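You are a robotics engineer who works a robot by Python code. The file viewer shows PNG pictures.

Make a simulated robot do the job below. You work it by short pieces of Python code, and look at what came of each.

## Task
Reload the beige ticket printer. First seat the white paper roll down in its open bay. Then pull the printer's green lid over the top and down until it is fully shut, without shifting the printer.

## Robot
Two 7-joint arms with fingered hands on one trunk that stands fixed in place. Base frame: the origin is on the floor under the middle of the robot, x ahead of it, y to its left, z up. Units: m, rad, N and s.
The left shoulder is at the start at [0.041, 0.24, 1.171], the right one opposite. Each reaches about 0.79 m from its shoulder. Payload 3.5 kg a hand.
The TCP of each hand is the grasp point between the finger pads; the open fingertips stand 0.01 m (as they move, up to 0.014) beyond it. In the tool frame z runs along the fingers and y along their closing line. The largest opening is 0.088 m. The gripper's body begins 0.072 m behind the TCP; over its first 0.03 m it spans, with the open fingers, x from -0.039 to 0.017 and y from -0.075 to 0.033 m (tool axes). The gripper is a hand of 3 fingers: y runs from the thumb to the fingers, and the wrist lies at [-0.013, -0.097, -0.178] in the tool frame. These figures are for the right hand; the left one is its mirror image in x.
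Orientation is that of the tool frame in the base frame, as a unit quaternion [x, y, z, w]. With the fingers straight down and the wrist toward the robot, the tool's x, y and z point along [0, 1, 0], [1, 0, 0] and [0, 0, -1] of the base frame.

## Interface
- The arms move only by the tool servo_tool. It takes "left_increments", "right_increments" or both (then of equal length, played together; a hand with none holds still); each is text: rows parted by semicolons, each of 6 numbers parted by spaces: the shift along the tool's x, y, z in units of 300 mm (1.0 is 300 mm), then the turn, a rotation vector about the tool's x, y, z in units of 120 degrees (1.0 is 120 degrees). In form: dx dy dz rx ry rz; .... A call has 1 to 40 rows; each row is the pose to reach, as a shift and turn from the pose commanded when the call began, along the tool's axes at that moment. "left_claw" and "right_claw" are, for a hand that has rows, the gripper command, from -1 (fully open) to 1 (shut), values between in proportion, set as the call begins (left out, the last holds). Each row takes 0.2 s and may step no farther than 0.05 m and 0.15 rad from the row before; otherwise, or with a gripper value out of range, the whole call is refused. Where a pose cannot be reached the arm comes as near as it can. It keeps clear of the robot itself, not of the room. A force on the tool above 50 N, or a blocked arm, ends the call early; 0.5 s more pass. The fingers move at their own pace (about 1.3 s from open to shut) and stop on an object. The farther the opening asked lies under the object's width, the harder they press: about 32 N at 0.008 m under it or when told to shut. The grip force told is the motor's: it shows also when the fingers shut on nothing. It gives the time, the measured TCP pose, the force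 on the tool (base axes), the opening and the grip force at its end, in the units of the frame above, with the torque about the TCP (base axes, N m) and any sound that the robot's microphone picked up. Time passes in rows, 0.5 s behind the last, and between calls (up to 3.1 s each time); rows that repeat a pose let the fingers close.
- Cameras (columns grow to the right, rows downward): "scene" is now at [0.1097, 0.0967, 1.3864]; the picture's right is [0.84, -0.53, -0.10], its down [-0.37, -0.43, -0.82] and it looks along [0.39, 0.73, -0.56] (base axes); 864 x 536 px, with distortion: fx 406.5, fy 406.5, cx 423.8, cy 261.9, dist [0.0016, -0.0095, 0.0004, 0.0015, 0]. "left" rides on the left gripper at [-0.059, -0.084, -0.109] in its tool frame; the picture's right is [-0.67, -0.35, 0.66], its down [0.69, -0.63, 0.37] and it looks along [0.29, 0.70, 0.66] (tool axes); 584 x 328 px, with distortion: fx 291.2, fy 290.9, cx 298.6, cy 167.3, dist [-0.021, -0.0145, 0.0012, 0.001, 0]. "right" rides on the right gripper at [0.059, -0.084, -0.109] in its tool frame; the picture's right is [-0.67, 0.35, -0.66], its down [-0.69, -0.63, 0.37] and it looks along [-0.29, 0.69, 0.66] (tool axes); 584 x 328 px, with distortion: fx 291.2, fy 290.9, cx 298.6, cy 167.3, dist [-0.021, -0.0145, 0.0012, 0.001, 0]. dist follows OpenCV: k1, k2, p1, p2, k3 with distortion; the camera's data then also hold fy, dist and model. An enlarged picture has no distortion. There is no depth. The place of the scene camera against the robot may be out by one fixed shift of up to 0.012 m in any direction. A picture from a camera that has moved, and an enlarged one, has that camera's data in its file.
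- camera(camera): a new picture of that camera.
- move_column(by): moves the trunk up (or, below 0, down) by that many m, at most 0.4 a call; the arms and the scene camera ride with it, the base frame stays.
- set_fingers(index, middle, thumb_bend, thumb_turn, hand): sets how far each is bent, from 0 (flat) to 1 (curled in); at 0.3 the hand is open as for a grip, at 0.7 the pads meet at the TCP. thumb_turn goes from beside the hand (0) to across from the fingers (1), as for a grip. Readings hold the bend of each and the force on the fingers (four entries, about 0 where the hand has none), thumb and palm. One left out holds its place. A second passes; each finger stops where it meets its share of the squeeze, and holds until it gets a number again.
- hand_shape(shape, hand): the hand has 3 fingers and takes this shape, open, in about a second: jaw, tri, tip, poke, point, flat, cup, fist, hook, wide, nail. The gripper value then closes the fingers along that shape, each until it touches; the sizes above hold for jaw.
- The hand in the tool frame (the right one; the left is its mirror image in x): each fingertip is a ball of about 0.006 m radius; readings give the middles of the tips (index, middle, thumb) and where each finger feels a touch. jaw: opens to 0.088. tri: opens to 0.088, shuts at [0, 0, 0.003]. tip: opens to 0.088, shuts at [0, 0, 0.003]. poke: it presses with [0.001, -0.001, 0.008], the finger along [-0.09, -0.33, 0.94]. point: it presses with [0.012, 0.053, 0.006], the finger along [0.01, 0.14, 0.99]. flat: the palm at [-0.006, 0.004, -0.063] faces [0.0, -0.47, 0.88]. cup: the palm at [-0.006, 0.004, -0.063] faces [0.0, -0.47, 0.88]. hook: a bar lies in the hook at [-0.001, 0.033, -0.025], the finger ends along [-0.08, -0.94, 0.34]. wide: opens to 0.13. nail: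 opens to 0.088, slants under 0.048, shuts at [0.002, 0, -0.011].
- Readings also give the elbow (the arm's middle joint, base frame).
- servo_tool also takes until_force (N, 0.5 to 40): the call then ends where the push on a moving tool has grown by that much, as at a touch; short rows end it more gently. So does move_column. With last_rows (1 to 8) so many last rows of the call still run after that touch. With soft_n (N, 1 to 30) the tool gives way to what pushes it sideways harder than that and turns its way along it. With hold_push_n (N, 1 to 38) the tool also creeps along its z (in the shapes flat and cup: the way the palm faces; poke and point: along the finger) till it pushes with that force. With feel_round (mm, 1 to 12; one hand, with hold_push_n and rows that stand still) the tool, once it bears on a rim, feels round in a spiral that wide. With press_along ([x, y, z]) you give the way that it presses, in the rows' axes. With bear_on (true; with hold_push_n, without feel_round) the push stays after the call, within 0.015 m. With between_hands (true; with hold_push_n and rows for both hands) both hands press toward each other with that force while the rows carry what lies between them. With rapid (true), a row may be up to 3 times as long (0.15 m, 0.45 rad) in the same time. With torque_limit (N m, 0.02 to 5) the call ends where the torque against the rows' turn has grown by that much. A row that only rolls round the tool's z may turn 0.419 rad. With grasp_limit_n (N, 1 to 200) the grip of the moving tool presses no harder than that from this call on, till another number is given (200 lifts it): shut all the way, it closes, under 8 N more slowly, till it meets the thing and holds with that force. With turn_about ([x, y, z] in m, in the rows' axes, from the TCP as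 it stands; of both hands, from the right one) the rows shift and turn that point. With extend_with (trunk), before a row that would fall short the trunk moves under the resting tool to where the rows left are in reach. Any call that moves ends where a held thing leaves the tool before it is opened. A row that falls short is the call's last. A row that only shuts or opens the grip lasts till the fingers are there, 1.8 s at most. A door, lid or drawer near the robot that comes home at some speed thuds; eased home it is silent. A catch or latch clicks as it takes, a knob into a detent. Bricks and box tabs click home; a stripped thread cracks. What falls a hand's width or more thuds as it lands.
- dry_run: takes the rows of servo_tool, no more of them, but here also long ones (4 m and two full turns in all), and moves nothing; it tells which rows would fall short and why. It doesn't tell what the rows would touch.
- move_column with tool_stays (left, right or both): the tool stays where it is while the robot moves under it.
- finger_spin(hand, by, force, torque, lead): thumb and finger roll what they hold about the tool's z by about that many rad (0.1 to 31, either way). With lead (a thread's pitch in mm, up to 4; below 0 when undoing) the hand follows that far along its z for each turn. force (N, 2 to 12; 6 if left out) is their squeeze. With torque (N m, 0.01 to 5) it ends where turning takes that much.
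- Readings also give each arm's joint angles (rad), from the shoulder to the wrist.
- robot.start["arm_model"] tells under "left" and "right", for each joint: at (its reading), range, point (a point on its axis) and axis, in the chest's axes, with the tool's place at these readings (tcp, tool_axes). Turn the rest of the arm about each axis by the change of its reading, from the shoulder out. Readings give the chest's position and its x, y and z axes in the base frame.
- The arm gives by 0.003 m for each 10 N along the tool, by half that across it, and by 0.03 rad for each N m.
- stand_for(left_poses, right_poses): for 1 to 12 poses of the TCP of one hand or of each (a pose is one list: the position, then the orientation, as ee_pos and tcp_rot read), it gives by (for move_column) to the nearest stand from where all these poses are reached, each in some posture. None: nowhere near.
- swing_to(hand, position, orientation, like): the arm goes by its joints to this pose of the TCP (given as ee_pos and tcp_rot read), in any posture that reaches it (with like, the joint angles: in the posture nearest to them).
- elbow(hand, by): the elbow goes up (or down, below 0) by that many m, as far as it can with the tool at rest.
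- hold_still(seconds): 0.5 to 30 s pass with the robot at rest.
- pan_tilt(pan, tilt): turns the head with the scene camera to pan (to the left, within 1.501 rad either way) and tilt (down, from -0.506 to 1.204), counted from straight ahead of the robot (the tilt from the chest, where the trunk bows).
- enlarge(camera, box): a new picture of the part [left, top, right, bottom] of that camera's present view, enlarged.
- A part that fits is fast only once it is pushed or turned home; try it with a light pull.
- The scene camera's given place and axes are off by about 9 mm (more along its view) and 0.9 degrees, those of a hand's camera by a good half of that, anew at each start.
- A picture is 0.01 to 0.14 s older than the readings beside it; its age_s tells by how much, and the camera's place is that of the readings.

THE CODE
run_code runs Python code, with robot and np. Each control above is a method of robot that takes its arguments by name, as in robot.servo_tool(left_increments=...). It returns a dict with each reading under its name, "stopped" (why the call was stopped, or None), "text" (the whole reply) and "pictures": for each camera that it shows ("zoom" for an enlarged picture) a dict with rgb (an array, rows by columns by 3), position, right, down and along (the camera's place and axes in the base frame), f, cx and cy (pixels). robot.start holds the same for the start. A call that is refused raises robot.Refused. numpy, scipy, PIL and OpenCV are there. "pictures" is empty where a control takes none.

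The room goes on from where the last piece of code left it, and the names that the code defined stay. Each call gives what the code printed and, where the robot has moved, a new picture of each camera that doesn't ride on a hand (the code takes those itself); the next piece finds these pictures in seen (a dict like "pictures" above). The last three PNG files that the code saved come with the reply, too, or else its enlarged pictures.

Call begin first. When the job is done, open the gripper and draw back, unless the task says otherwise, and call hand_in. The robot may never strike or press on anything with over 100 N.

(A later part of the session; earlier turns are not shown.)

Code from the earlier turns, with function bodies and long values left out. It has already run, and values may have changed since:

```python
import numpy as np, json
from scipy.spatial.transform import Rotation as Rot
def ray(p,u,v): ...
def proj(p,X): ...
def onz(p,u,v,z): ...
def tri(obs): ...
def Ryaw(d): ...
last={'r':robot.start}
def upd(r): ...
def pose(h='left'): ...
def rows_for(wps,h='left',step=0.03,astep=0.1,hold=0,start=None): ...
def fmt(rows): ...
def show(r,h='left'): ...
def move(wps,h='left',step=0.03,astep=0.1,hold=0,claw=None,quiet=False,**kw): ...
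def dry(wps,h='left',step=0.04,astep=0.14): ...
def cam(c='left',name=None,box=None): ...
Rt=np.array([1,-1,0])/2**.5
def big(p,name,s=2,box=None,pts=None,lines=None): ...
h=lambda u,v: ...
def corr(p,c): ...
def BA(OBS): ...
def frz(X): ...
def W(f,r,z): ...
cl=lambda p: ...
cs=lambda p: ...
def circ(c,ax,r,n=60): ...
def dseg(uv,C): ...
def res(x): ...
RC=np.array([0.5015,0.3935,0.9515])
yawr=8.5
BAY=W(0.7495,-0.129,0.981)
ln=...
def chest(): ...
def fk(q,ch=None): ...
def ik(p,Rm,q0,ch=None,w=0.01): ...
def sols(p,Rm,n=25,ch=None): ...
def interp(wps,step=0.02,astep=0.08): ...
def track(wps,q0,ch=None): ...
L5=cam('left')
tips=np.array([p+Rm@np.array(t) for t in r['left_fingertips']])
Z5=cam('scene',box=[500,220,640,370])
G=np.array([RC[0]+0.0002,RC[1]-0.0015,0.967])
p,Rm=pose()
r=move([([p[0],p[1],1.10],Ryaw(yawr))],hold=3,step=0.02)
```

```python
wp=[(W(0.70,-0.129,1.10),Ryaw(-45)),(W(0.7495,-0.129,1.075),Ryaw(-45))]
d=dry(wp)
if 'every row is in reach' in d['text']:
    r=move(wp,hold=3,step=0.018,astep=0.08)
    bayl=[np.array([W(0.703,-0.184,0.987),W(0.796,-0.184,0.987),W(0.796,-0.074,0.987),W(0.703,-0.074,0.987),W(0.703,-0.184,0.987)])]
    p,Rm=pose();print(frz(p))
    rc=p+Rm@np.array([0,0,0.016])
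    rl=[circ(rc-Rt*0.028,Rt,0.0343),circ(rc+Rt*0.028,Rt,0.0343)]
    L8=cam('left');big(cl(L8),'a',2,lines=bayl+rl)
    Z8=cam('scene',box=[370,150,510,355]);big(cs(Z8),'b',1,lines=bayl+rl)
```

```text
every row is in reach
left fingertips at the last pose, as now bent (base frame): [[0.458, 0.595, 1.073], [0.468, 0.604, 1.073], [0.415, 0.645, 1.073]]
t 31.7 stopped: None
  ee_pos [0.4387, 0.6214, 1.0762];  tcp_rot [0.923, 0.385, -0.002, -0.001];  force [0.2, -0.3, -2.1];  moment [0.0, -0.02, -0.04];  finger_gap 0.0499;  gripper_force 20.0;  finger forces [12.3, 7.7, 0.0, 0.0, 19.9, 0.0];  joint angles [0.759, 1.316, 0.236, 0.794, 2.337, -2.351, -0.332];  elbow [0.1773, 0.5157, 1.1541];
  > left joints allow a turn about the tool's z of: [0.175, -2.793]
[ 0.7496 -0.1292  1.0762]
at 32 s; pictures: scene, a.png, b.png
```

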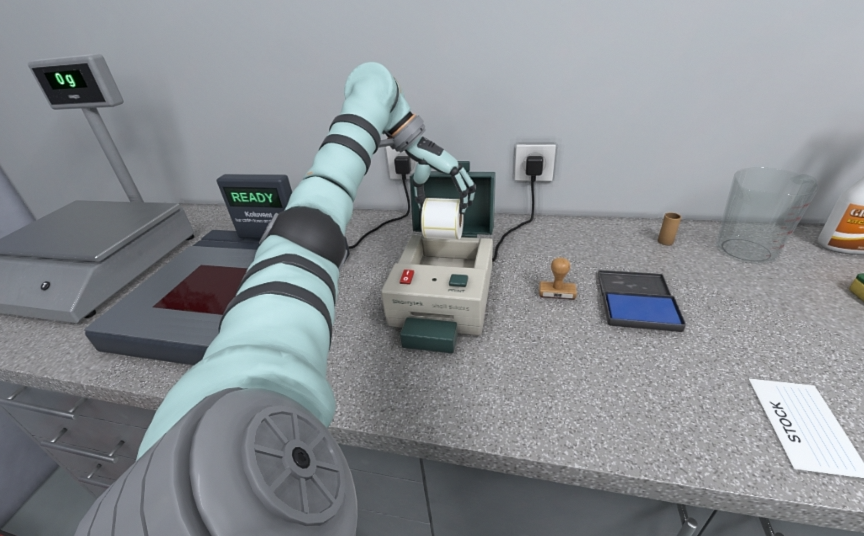

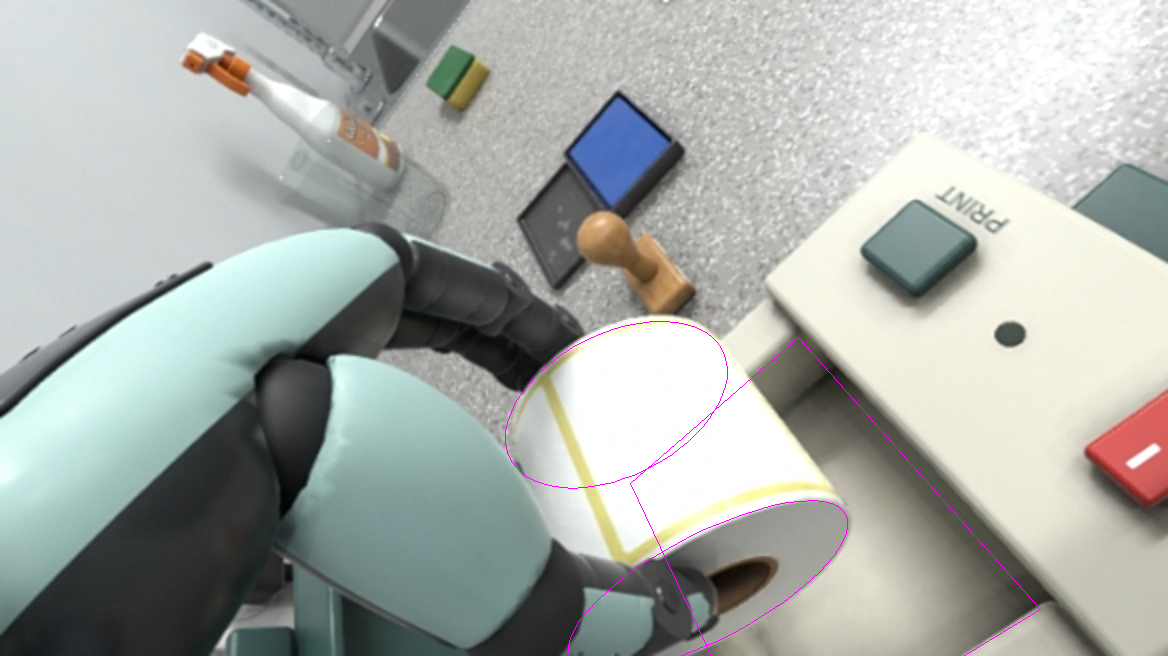

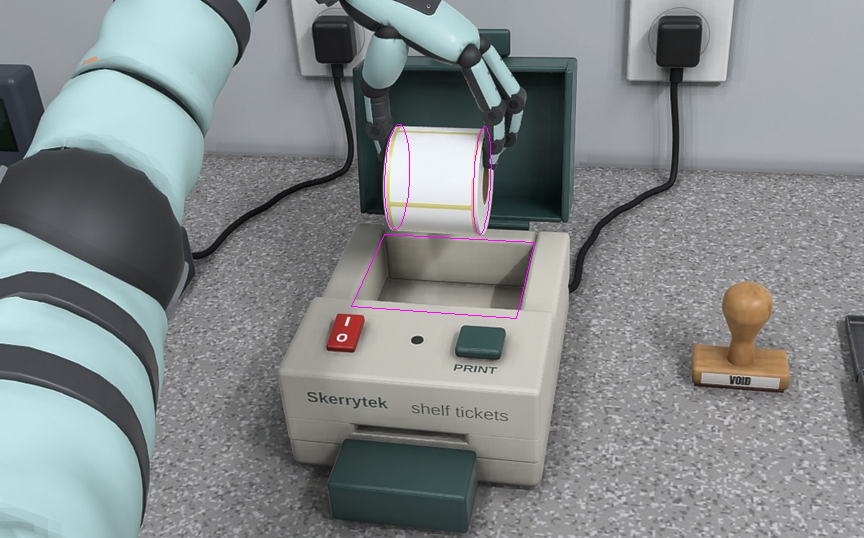

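```python
r=move([(W(0.7495,-0.129,1.025),Ryaw(-45))],hold=2,step=0.012,until_force=5)
if r['stopped'] is None:
    r=move([(W(0.7495,-0.129,0.98),Ryaw(-45))],step=0.002,until_force=3)
p,Rm=pose();print(frz(p))
rc=p+Rm@np.array([0,0,0.016])
rl=[circ(rc-Rt*0.028,Rt,0.0343),circ(rc+Rt*0.028,Rt,0.0343)]
L9=cam('left');big(cl(L9),'a',2,lines=bayl+rl)
Z9=cam('scene',box=[370,150,510,355]);big(cs(Z9),'b',1)
```

```text
t 34.3 stopped: None
  ee_pos [0.4383, 0.622, 1.0244];  tcp_rot [0.925, 0.38, -0.004, -0.001];  force [0.5, 0.4, -1.8];  moment [-0.01, 0.01, -0.04];  finger_gap 0.0499;  gripper_force 19.9;  finger forces [12.3, 7.7, 0.0, 0.0, 20.0, 0.0];  joint angles [0.646, 1.243, 0.3, 0.826, 2.243, -2.25, -0.449];  elbow [0.1756, 0.5135, 1.1257];
  > left joints allow a turn about the tool's z of: [0.349, -2.793]
t 38.2 stopped: stopped in row 17 (left hand): the force on the tool changed by as much as was asked; the commanded pose now lies on the row's line, as far along as the tool got
  ee_pos [0.4394, 0.6213, 0.9962];  tcp_rot [0.925, 0.38, 0.002, 0.0];  force [0.4, -0.3, -1.0];  moment [-0.05, -0.05, -0.02];  finger_gap 0.0493;  gripper_force 20.2;  finger forces [12.2, 7.7, 0.0, 0.0, 19.8, 0.0];  joint angles [0.586, 1.199, 0.335, 0.846, 2.185, -2.182, -0.517];  elbow [0.1721, 0.5123, 1.1052];
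  > left joints allow a turn about the tool's z of: [0.349, -2.793]
  > stopped in row 17 (left hand): the force on the tool changed by as much as was asked; the commanded pose now lies on the row's line, as far along as the tool got
[ 0.75   -0.1286  0.9962]
at 38 s; pictures: scene, a.png, b.png
```

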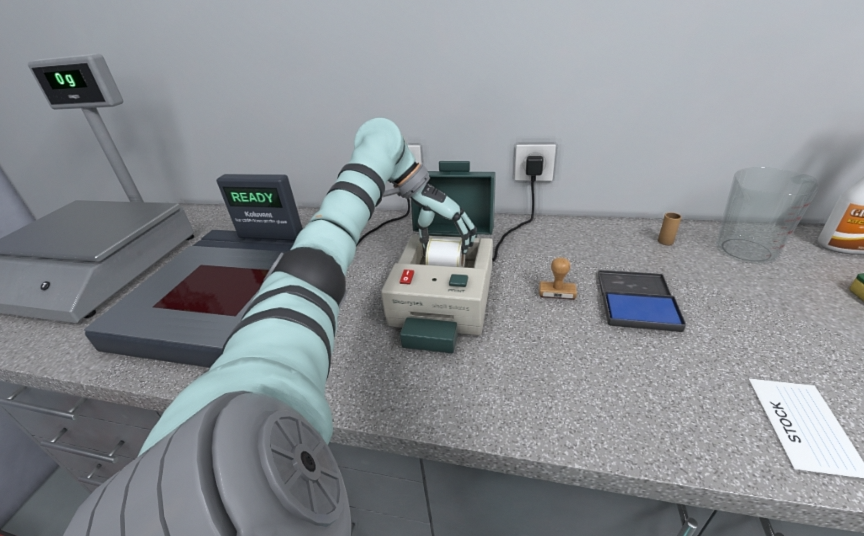

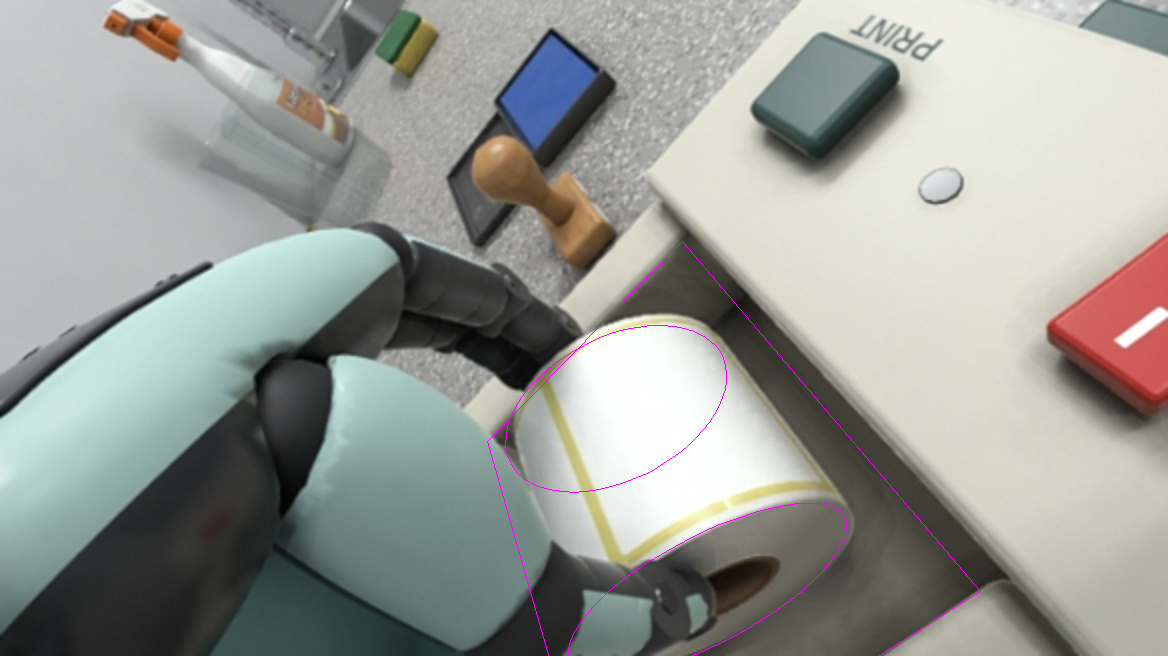

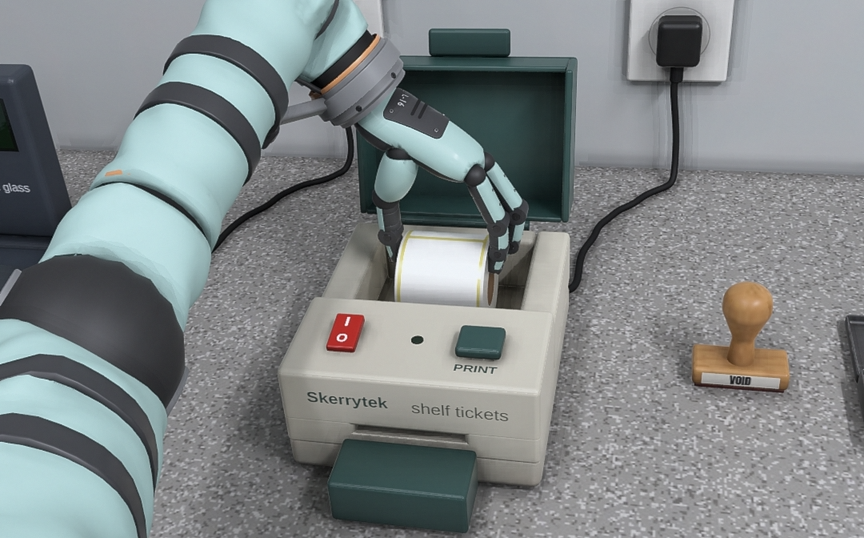

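```python
r=upd(robot.servo_tool(left_increments=fmt([np.zeros(6)]*7),left_claw=-0.7));show(r)
p,Rm=pose()
r=move([(p+[0,0,0.04],Rm),(W(0.735,-0.129,1.10),Rm)],step=0.012,hold=2)
L10=cam('left');big(cl(L10),'a',2,lines=bayl+rl)
Z10=cam('scene','b',box=[370,150,510,355])
```

```text
t 40.6 stopped: None
  ee_pos [0.4389, 0.6214, 0.9961];  tcp_rot [0.925, 0.38, 0.002, -0.001];  force [-0.5, 0.0, 0.0];  moment [-0.05, -0.02, 0.01];  finger_gap 0.0751;  gripper_force 0.0;  finger forces [0.1, 0.1, 0.1, 0.1, 0.1, 0.1];  joint angles [0.585, 1.199, 0.335, 0.846, 2.185, -2.182, -0.518];  elbow [0.1721, 0.5123, 1.1052];
  > left joints allow a turn about the tool's z of: [0.349, -2.793]
t 43.1 stopped: None
  ee_pos [0.4275, 0.6097, 1.1];  tcp_rot [0.925, 0.38, 0.002, -0.001];  force [0.2, -0.7, -0.2];  moment [0.0, 0.04, 0.0];  finger_gap 0.0751;  gripper_force 0.0;  finger forces [0.0, 0.0, 0.1, 0.0, 0.0, 0.1];  joint angles [0.686, 1.379, 0.227, 0.901, 2.459, -2.339, -0.26];  elbow [0.1624, 0.5223, 1.1632];
  > left joints allow a turn about the tool's z of: [0.349, -2.793]
at 43 s; pictures: scene, a.png, b.png
```

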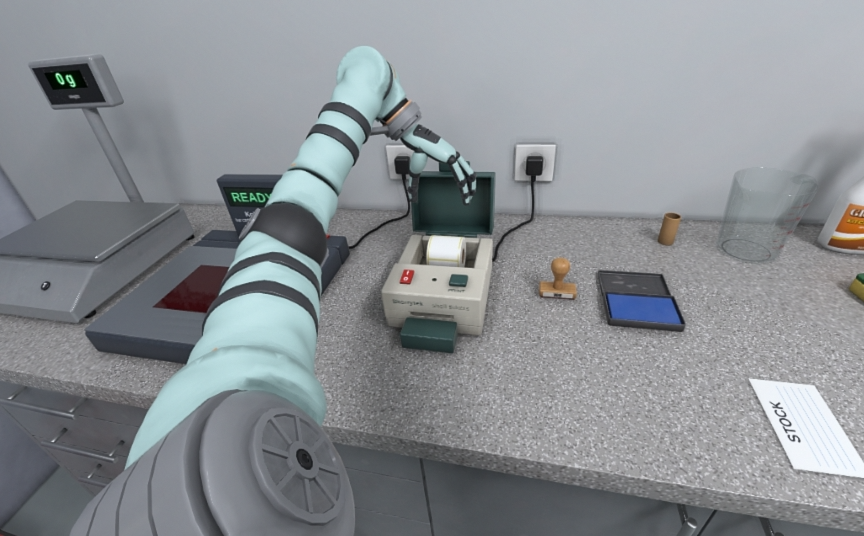

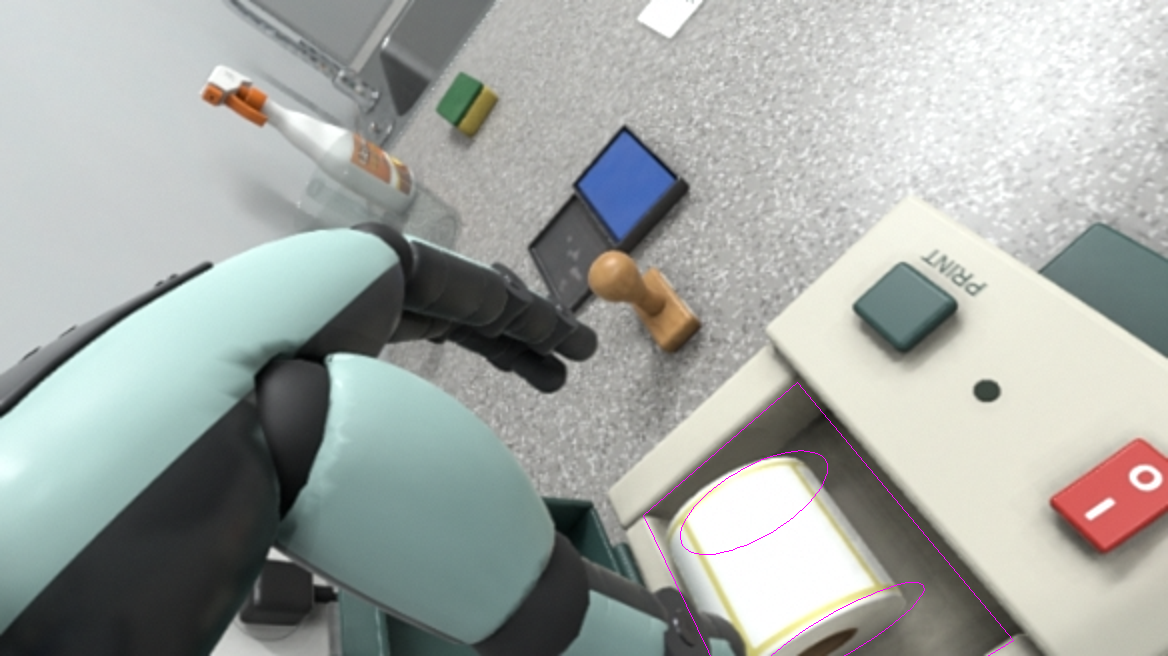

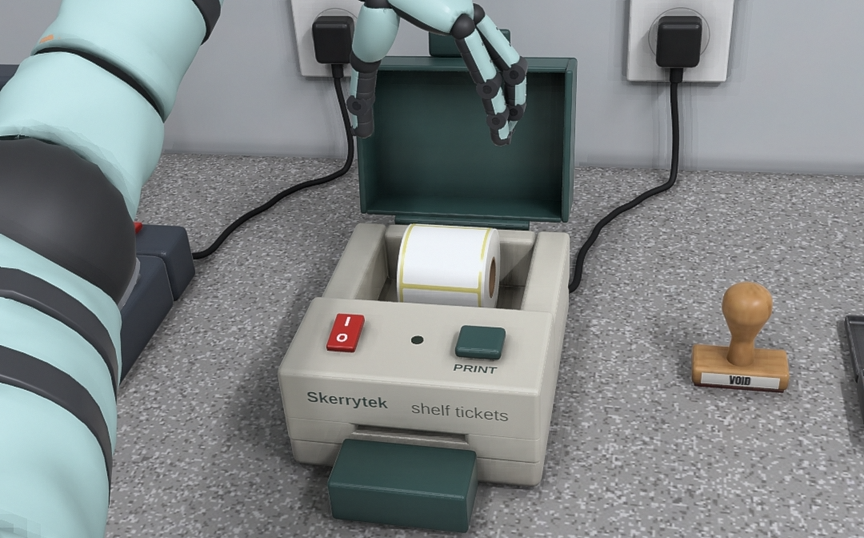

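```python
def Ra(al): return Rot.from_rotvec(Rt*np.radians(al)).as_matrix()@Ryaw(45)
print(frz(Ra(20)[:,2]),frz(Ra(20)[:,1]),frz(Ra(20)[:,0]))
HG=np.array([0.8165,0.990]); rr=-0.130
def lidp(th,u,n,r=rr):
    t=np.radians(th); return W(HG[0]-u*np.cos(t)+n*np.sin(t),r,HG[1]+u*np.sin(t)+n*np.cos(t))
wp=[(W(0.70,-0.129,1.13),Ryaw(-30)),(W(0.70,-0.129,1.17),Ryaw(45)),(W(0.80,rr,1.17),Ra(10))]
d=dry(wp)
d2=dry(wp+[(W(0.87,rr,1.16),Ra(0)),(W(0.87,rr,1.105),Ra(0))])
d2=dry(wp+[(W(0.86,rr,1.16),Ra(10)),(W(0.86,rr,1.09),Ra(10)),(lidp(75,0.122,0.037),Ra(15)),(lidp(50,0.122,0.037),Ra(40)),(lidp(30,0.122,0.037),Ra(50)),(lidp(10,0.122,0.037),Ra(50))])
```

```text
[ 0.342   0.     -0.9397] [ 0.9397 -0.      0.342 ] [-0. -1. -0.]
every row is in reach
left fingertips at the last pose, as now bent (base frame): [[0.508, 0.687, 1.174], [0.498, 0.696, 1.174], [0.444, 0.628, 1.161]]
every row is in reach
left fingertips at the last pose, as now bent (base frame): [[0.558, 0.736, 1.102], [0.548, 0.746, 1.102], [0.492, 0.677, 1.104]]
every row is in reach
left fingertips at the last pose, as now bent (base frame): [[0.431, 0.608, 1.079], [0.421, 0.618, 1.079], [0.387, 0.57, 1.013]]
at 43 s; pictures: scene
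```

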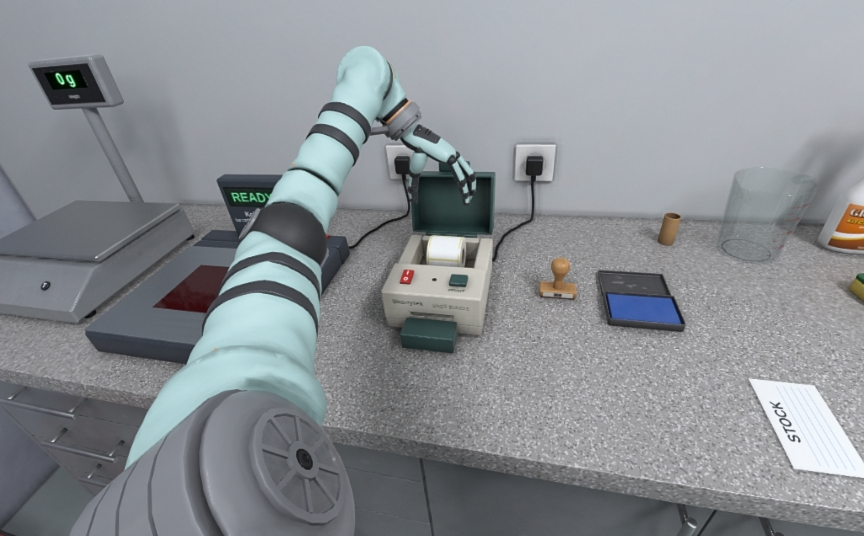

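```python
r=move(wp,step=0.025,astep=0.1,hold=1)
def lidlines(th):
    L=[]
    for r_ in (-0.205,-0.054):
        L.append(np.array([lidp(th,u,n,r_) for u,n in [(0.003,0.002),(0.11,0.002),(0.11,0.041),(0.003,0.041),(0.003,0.002)]]))
    for r_ in (-0.158,-0.102):
        L.append(np.array([lidp(th,u,n,r_) for u,n in [(0.11,0.033),(0.13,0.033),(0.13,0.043),(0.11,0.043),(0.11,0.033)]]))
    for u,n in [(0.11,0.002),(0.11,0.041),(0.003,0.002)]: L.append(np.array([lidp(th,u,n,-0.205),lidp(th,u,n,-0.054)]))
    return L
L11=cam('left');big(cl(L11),'a',2,lines=lidlines(100.5))
r=move([(W(0.86,rr,1.15),Ra(5))],step=0.02,hold=2)
L12=cam('left');big(cl(L12),'b',2,lines=lidlines(100.5))
```

```text
t 48.3 stopped: None
  ee_pos [0.4752, 0.6596, 1.17];  tcp_rot [0.378, 0.922, 0.079, 0.035];  force [0.4, -0.5, -0.4];  moment [0.0, 0.02, 0.0];  finger_gap 0.075;  gripper_force 0.0;  finger forces [0.0, 0.0, 0.0, 0.0, 0.0, 0.1];  joint angles [-0.241, 2.091, 0.229, 1.312, 1.836, -1.072, 1.091];  elbow [0.0979, 0.4987, 1.3185];
  > left joints allow a turn about the tool's z of: [0.873, -1.222]
t 50.0 stopped: None
  ee_pos [0.5143, 0.6993, 1.1511];  tcp_rot [0.381, 0.923, 0.042, 0.014];  force [0.2, 0.7, -0.1];  moment [-0.03, 0.01, 0.01];  finger_gap 0.075;  gripper_force 0.0;  finger forces [0.1, 0.0, 0.0, 0.0, 0.0, 0.0];  joint angles [-1.009, 2.388, 0.548, 0.677, 2.491, -0.972, 0.586];  elbow [0.1915, 0.4631, 1.3081];
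  > left joints allow a turn about the tool's z of: [0.349, -0.524]
at 50 s; pictures: scene, a.png, b.png
```

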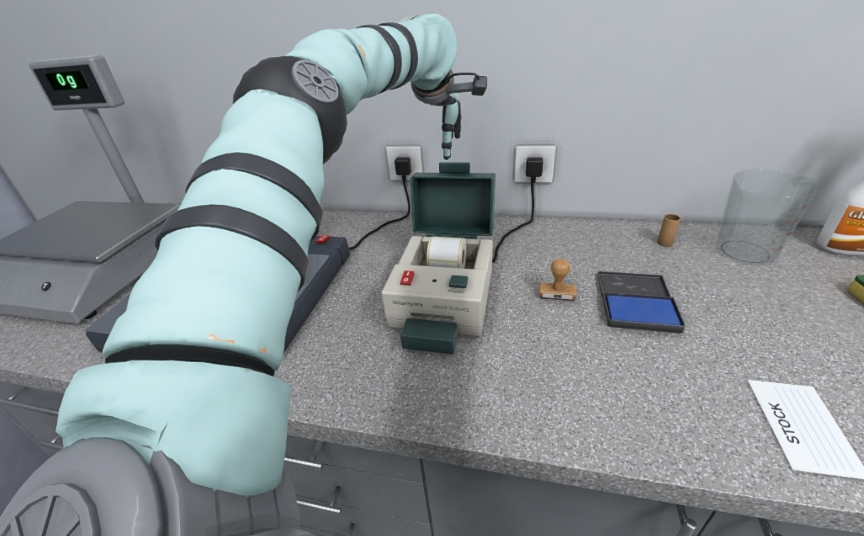

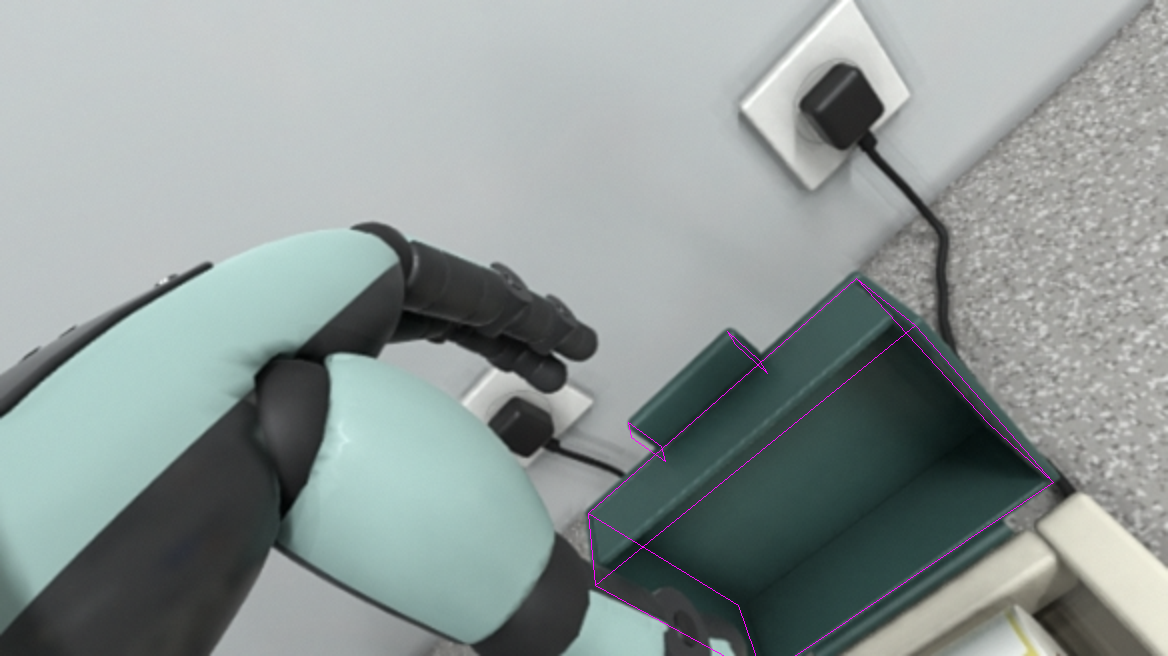

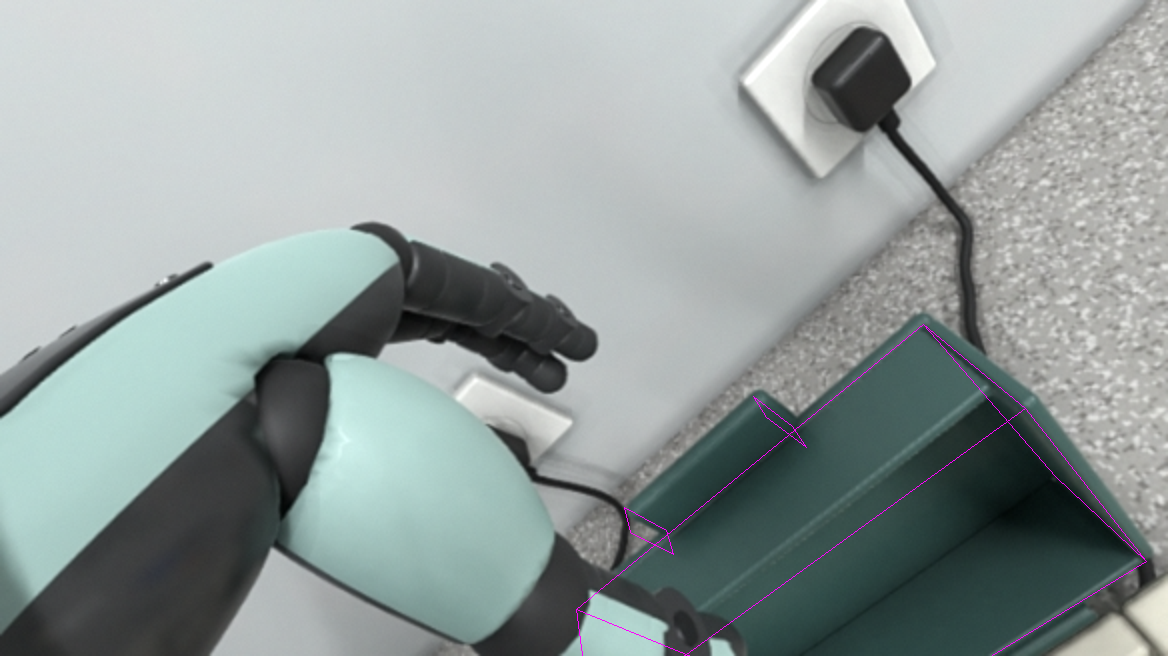

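```python
def ftip():
    t=np.array(last['r']['left_fingertips']); return (t[0]+t[1])/2*np.array([0,1,1])
def tcp_for(X,al,tip=None):
    tip=ftip() if tip is None else tip
    return (X-Ra(al)@tip,Ra(al))
print(ftip())
r=move([tcp_for(lidp(100.5,0.120,0.062),5)],step=0.01,until_force=4,hold=1)
L13=cam('left');big(cl(L13),'a',2,lines=lidlines(100.5))
if r['stopped'] is None:
    wp=[tcp_for(lidp(th,0.120,0.051),al) for th,al in [(100.5,5),(95,6),(90,8),(85,10)]]
    r=move(wp,step=0.004,until_force=6,hold=2)
    L14=cam('left');big(cl(L14),'b',2,lines=lidlines(85))
```

```text
[0.     0.0439 0.0043]
t 52.8 stopped: None
  ee_pos [0.514, 0.6969, 1.0974];  tcp_rot [0.384, 0.922, 0.038, 0.021];  force [-0.1, 0.5, 0.8];  moment [0.04, -0.01, 0.0];  finger_gap 0.075;  gripper_force 0.0;  finger forces [0.1, 0.0, 0.0, 0.0, 0.0, 0.0];  joint angles [-1.037, 2.349, 0.503, 0.841, 2.395, -0.782, 0.637];  elbow [0.1801, 0.4711, 1.3037];
  > left joints allow a turn about the tool's z of: [0.349, -0.524]
t 56.8 stopped: None
  ee_pos [0.4826, 0.666, 1.1101];  tcp_rot [0.382, 0.92, 0.081, 0.03];  force [-0.4, 1.1, -0.4];  moment [0.01, 0.04, -0.02];  finger_gap 0.0752;  gripper_force 0.0;  finger forces [0.4, 0.0, 0.0, 0.0, 0.0, 0.1];  joint angles [-0.401, 2.225, 0.054, 1.332, 1.861, -0.73, 1.087];  elbow [0.1208, 0.4863, 1.3353];
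  > left joints allow a turn about the tool's z of: [0.873, -1.222]
at 57 s; pictures: scene, a.png, b.png
```

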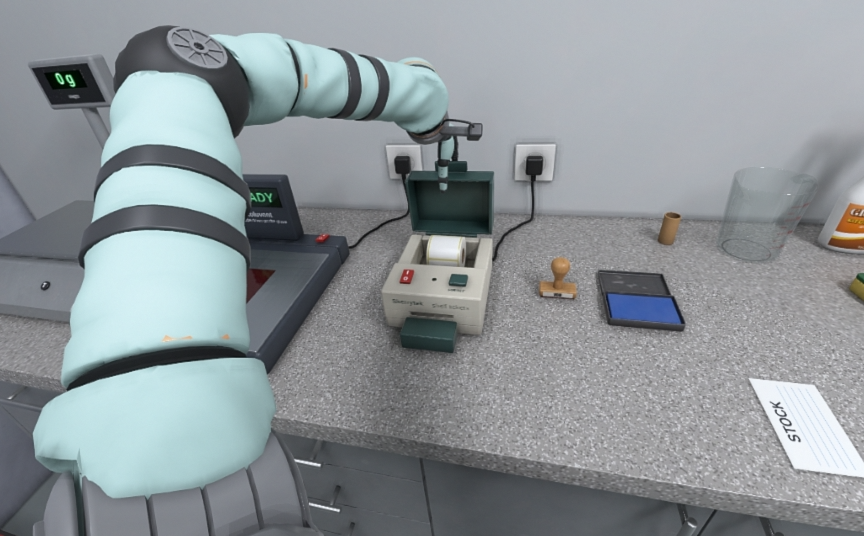

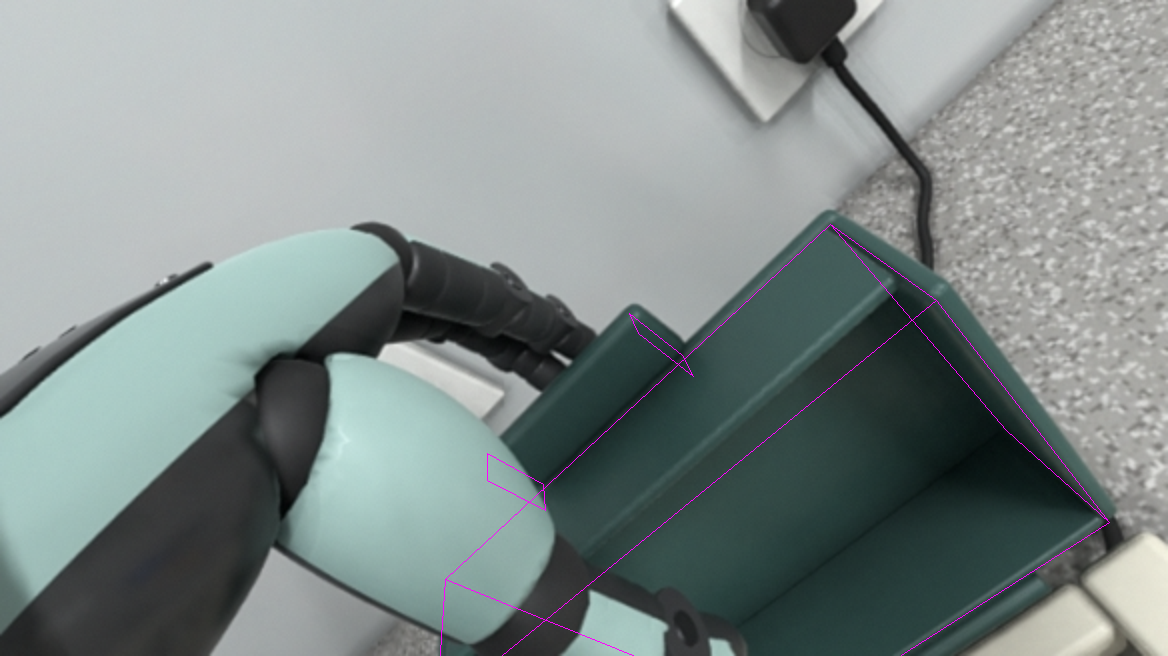

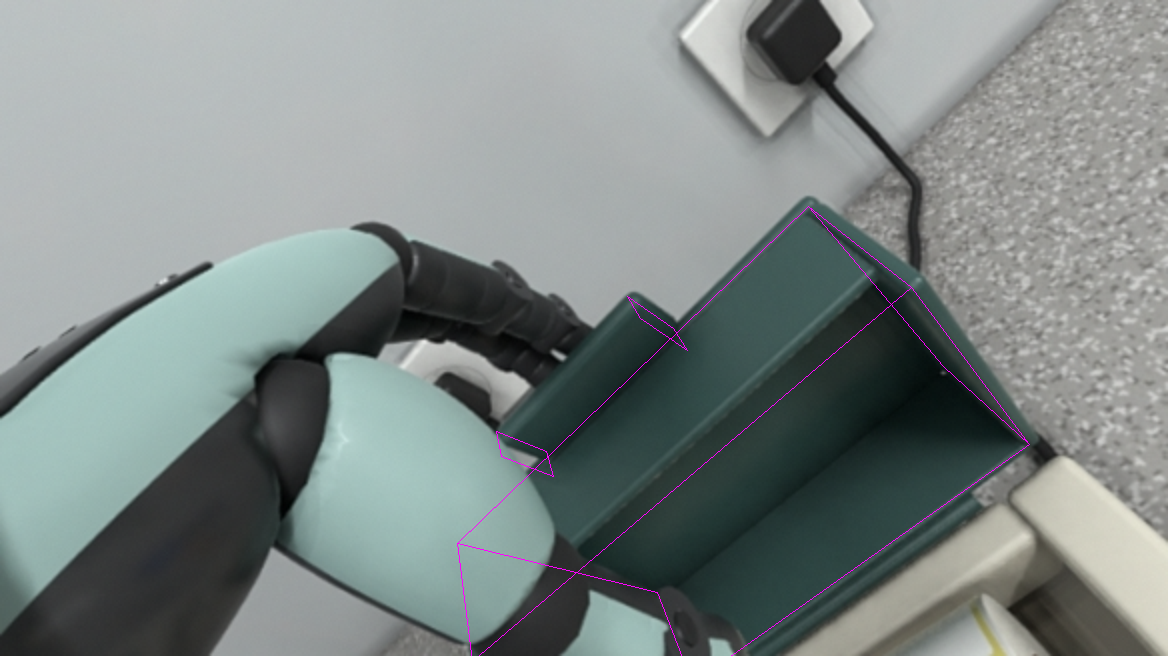

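```python
def lidc(X,th):
    t=np.radians(th); d=frz(X)[[0,2]]-HG
    return np.array([-d[0]*np.cos(t)+d[1]*np.sin(t),d[0]*np.sin(t)+d[1]*np.cos(t)])
def tipsW():
    p,Rm=pose(); return np.array([p+Rm@np.array(t) for t in last['r']['left_fingertips']])
def th_from_fingers(n=0.051):
    T=tipsW(); X=(T[0]+T[1])/2
    ths=np.arange(-5,105,0.1); return ths[np.argmin([abs(lidc(X,t)[1]-n) for t in ths])]
def rep():
    th=th_from_fingers(); print('theta',round(th,1),'tips(u,n)',[lidc(X,th) for X in tipsW()],last['r']['left_fingertips']); return th
rep()
r=move([tcp_for(lidp(82,0.1225,0.051),6)],step=0.004,until_force=5,hold=2);rep()
r=upd(robot.servo_tool(left_increments=fmt([np.zeros(6)]*4),left_claw=1-2*0.052/0.088,grasp_limit_n=4));show(r);th=rep()
L15=cam('left');big(cl(L15),'a',2,lines=lidlines(th))
```

```text
theta 84.4 tips(u,n) [array([0.1195, 0.0513]), array([0.1192, 0.0508]), array([ 0.114 , -0.0364])] [[-0.0062, 0.0437, 0.0037], [0.0089, 0.0432, 0.0041], [0.0001, -0.0441, 0.0026]]
t 58.0 stopped: None
  ee_pos [0.4773, 0.6621, 1.118];  tcp_rot [0.383, 0.922, 0.051, 0.02];  force [0.3, 0.1, -0.3];  moment [0.0, -0.01, -0.03];  finger_gap 0.0751;  gripper_force 0.1;  finger forces [0.3, 0.3, 0.1, 0.0, 0.0, 0.1];  joint angles [-0.407, 2.215, 0.105, 1.285, 1.997, -0.831, 0.995];  elbow [0.1176, 0.489, 1.333];
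  > left joints allow a turn about the tool's z of: [0.873, -1.222]
theta 81.6 tips(u,n) [array([0.1225, 0.0509]), array([0.1225, 0.051 ]), array([ 0.1272, -0.0362])] [[-0.0039, 0.0431, 0.0041], [0.0089, 0.0432, 0.0041], [0.0001, -0.0441, 0.0026]]
t 59.8 stopped: None
  ee_pos [0.4774, 0.6624, 1.1176];  tcp_rot [0.383, 0.922, 0.051, 0.02];  force [0.4, 0.6, -0.9];  moment [-0.03, -0.02, 0.02];  finger_gap 0.0517;  gripper_force 0.1;  finger forces [0.3, 0.1, 0.0, 0.0, 0.0, 0.0];  joint angles [-0.407, 2.215, 0.105, 1.285, 1.997, -0.831, 0.997];  elbow [0.1205, 0.4858, 1.3348];
  > left joints allow a turn about the tool's z of: [0.873, -1.222]
theta 76.4 tips(u,n) [array([0.1202, 0.0508]), array([0.1198, 0.0512]), array([ 0.1274, -0.0123])] [[-0.006, 0.0316, 0.0023], [0.0095, 0.032, 0.0027], [-0.0002, -0.0319, 0.0032]]
at 60 s; pictures: scene, a.png
```

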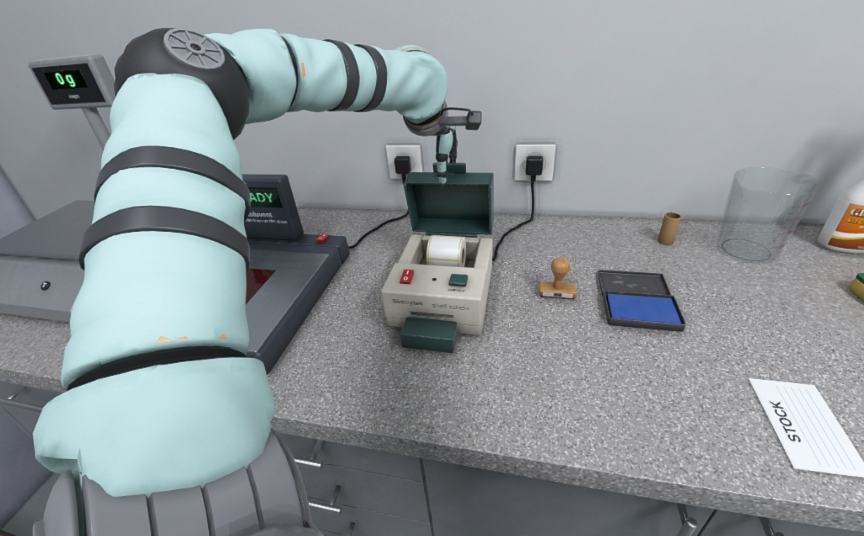

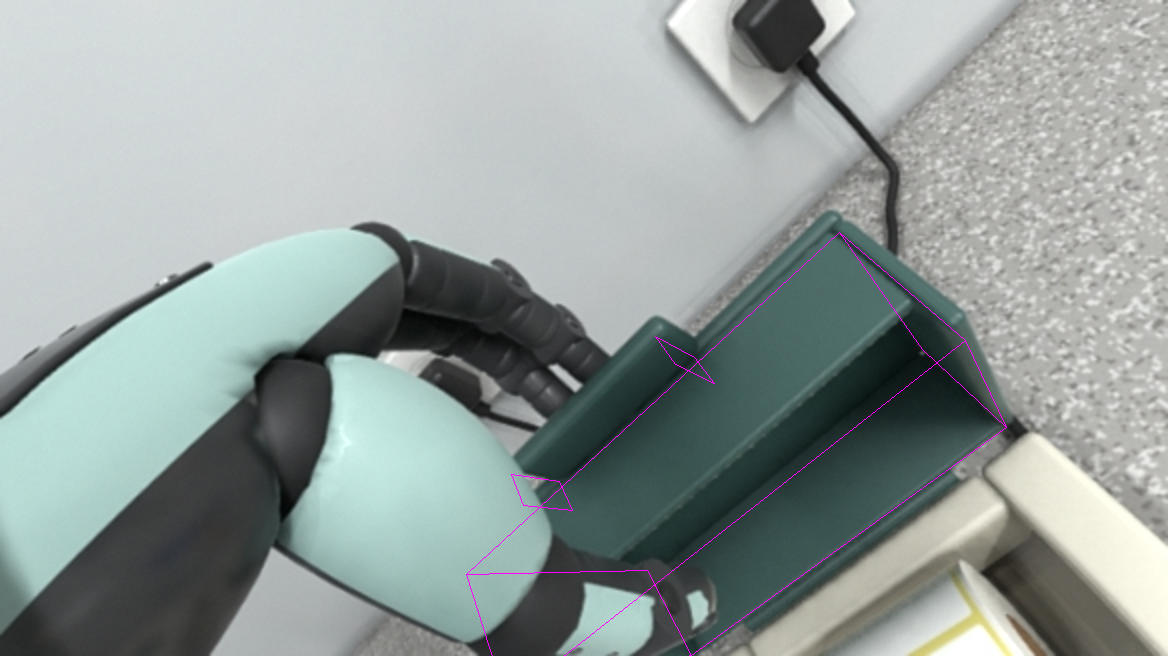

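```python
r=move([tcp_for(lidp(78,0.123,0.048),10)],step=0.003,until_force=5,hold=1)
r=upd(robot.servo_tool(left_increments=fmt([np.zeros(6)]*4),left_claw=1-2*0.033/0.088,grasp_limit_n=4));show(r)
th=th_from_fingers(0.048);print(th,[lidc(X,th) for X in tipsW()])
L16=cam('left');big(cl(L16),'a',2,lines=lidlines(th))
if max(r['left_finger forces'])<2:
    r=upd(robot.servo_tool(left_increments=fmt([np.zeros(6)]*4),left_claw=1-2*0.017/0.088,grasp_limit_n=4));show(r)
    th=th_from_fingers(0.048);print(th,[lidc(X,th) for X in tipsW()],r['left_fingertips'])
    L17=cam('left');big(cl(L17),'b',2,lines=lidlines(th))
    Z17=cam('scene','c',box=[390,130,510,290])
```

```text
t 60.6 stopped: None
  ee_pos [0.4782, 0.662, 1.1171];  tcp_rot [0.381, 0.921, 0.078, 0.034];  force [0.2, 0.6, 0.7];  moment [0.02, 0.0, 0.01];  finger_gap 0.0534;  gripper_force 0.0;  finger forces [0.1, 0.0, 0.0, 0.0, 0.0, 0.0];  joint angles [-0.316, 2.206, 0.017, 1.36, 1.852, -0.77, 1.101];  elbow [0.1132, 0.4847, 1.335];
  > left joints allow a turn about the tool's z of: [0.873, -1.222]
t 62.5 stopped: None
  ee_pos [0.4783, 0.662, 1.1171];  tcp_rot [0.38, 0.921, 0.078, 0.034];  force [0.4, -0.6, 1.0];  moment [0.01, -0.01, 0.03];  finger_gap 0.0329;  gripper_force 0.0;  finger forces [0.0, 0.1, 0.0, 0.0, 0.0, 0.0];  joint angles [-0.314, 2.206, 0.017, 1.36, 1.852, -0.771, 1.101];  elbow [0.1132, 0.4847, 1.335];
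  > left joints allow a turn about the tool's z of: [0.873, -1.222]
72.99999999999972 [array([0.1177, 0.0477]), array([0.1189, 0.0483]), array([0.1259, 0.0039])]
t 64.5 stopped: None
  ee_pos [0.4783, 0.662, 1.117];  tcp_rot [0.38, 0.921, 0.078, 0.034];  force [-0.3, 0.2, -0.7];  moment [0.01, 0.0, 0.05];  finger_gap 0.0158;  gripper_force 0.1;  finger forces [0.0, 0.0, 0.0, 0.1, 0.0, 0.0];  joint angles [-0.316, 2.204, 0.017, 1.36, 1.852, -0.771, 1.101];  elbow [0.1132, 0.4847, 1.335];
  > left joints allow a turn about the tool's z of: [0.873, -1.222]
69.99999999999973 [array([0.1159, 0.0485]), array([0.1162, 0.0477]), array([0.1227, 0.0192])] [[-0.005, 0.0156, 0.0042], [0.0096, 0.0148, 0.004], [-0.0003, -0.0144, 0.0027]]
at 65 s; pictures: scene, a.png, b.png, c.png
```

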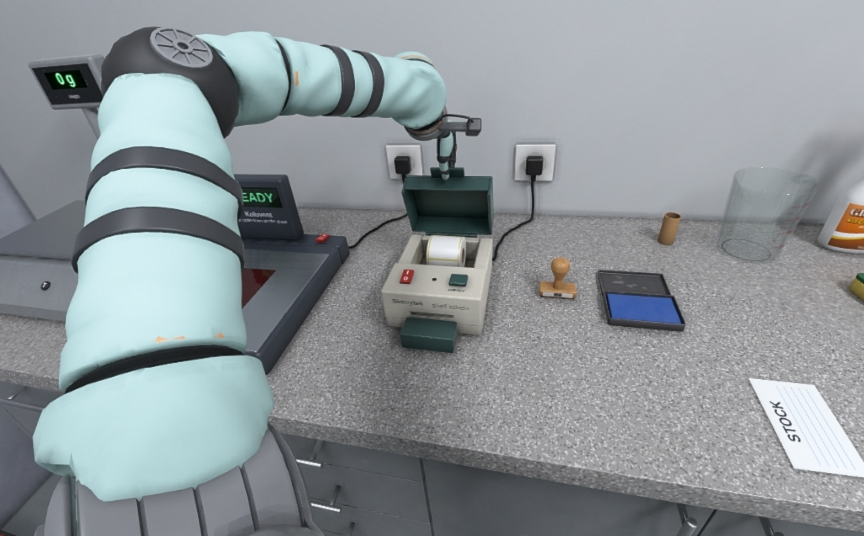

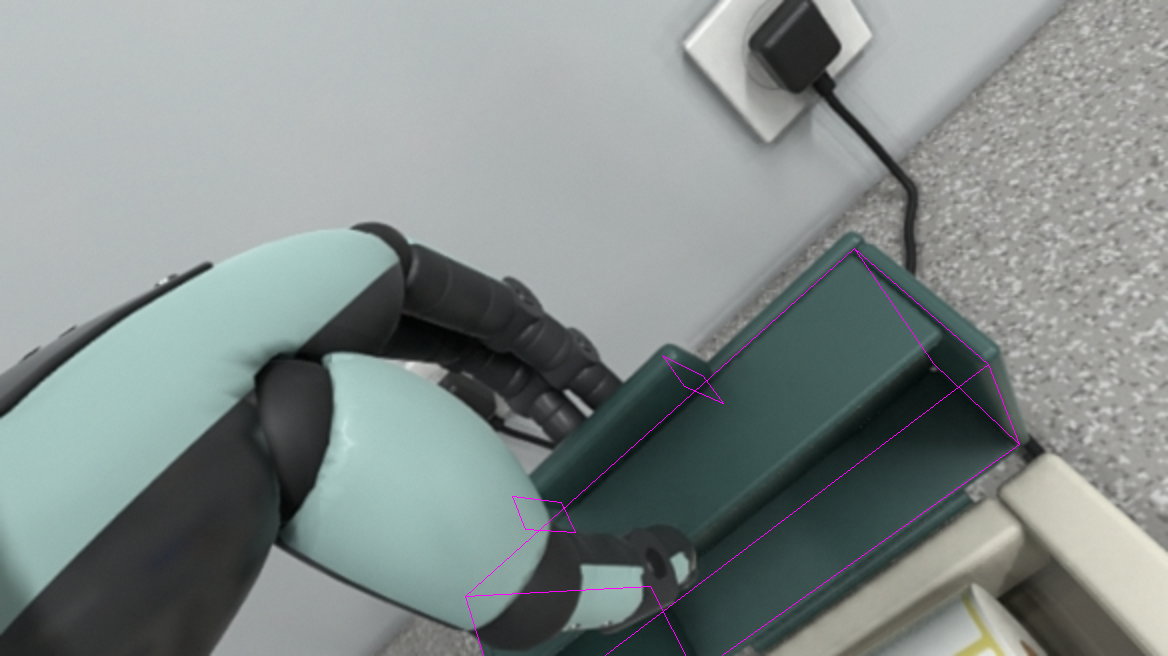

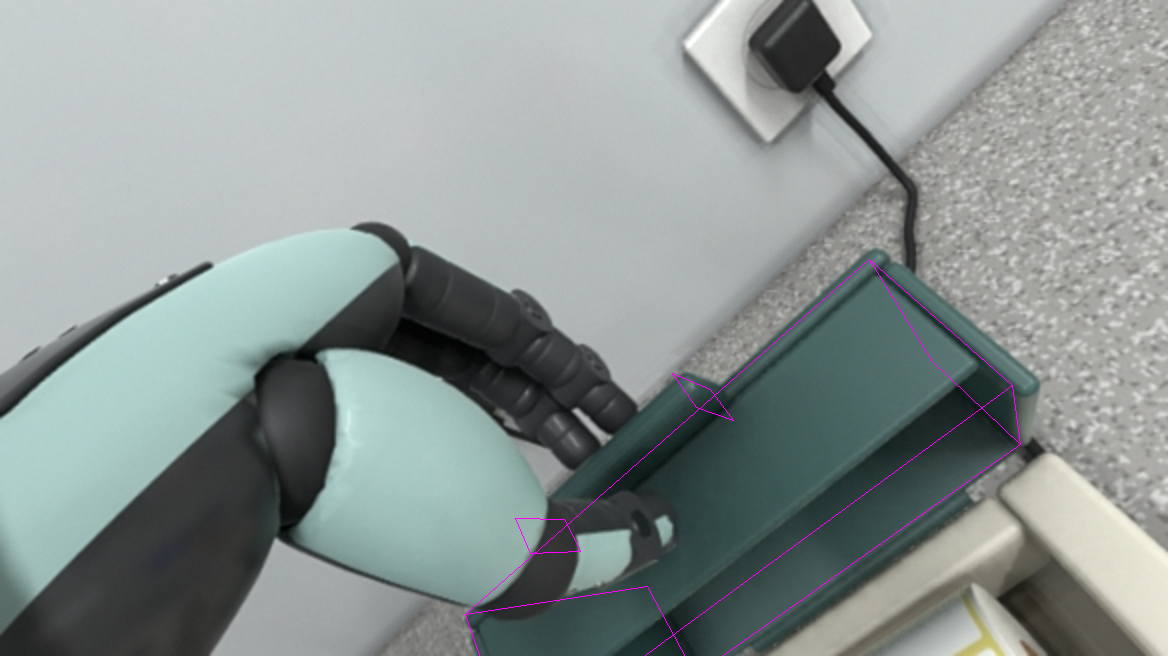

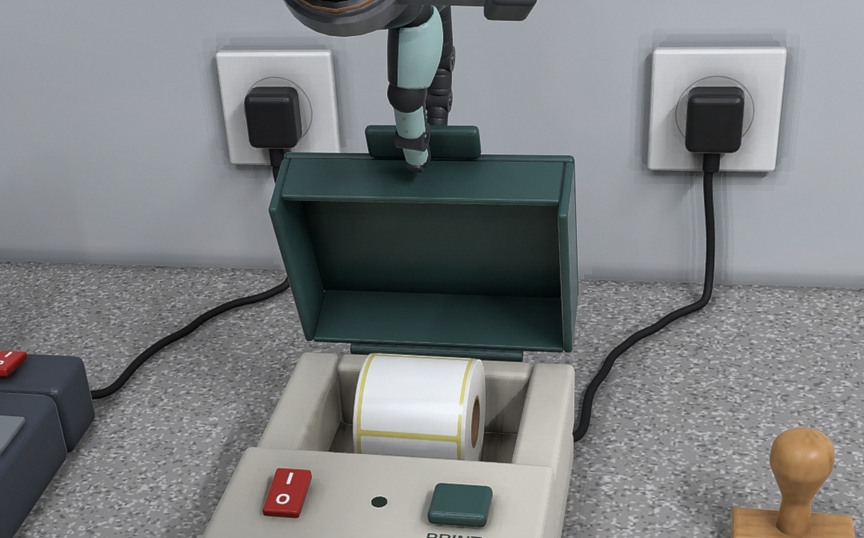

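```python
ctr=np.array([0,0,0.0035])
def cage(th,al,u=0.1205,n=0.037): return tcp_for(lidp(th,u,n),al,ctr)
wp=[cage(th,85-th) for th in (68,64,60,55,50)]
d=dry(wp)
if 'every row is in reach' in d['text']:
    r=move(wp,step=0.004,astep=0.04,until_force=4,hold=2)
    print([lidc(X,50) for X in tipsW()])
    L18=cam('left');big(cl(L18),'a',2,lines=lidlines(50))
    Z18=cam('scene',box=[380,130,510,320]);big(cs(Z18),'b',1,lines=lidlines(50))
```

```text
every row is in reach
left fingertips at the last pose, as now bent (base frame): [[0.464, 0.64, 1.114], [0.454, 0.65, 1.114], [0.442, 0.626, 1.098]]
t 68.5 stopped: None
  ee_pos [0.4498, 0.6327, 1.1094];  tcp_rot [0.366, 0.881, 0.276, 0.114];  force [-0.3, 1.0, 0.3];  moment [-0.03, 0.01, -0.02];  finger_gap 0.016;  gripper_force 0.0;  finger forces [0.2, 0.1, 0.0, 0.0, 0.1, 0.0];  joint angles [0.304, 2.227, -0.684, 1.948, 0.616, -0.876, 2.318];  elbow [0.0646, 0.4892, 1.3448];
  > left joints allow a turn about the tool's z of: [5.061, -1.047]
[array([0.1202, 0.0521]), array([0.1189, 0.052 ]), array([0.1229, 0.0231])]
at 68 s; pictures: scene, a.png, b.png
```

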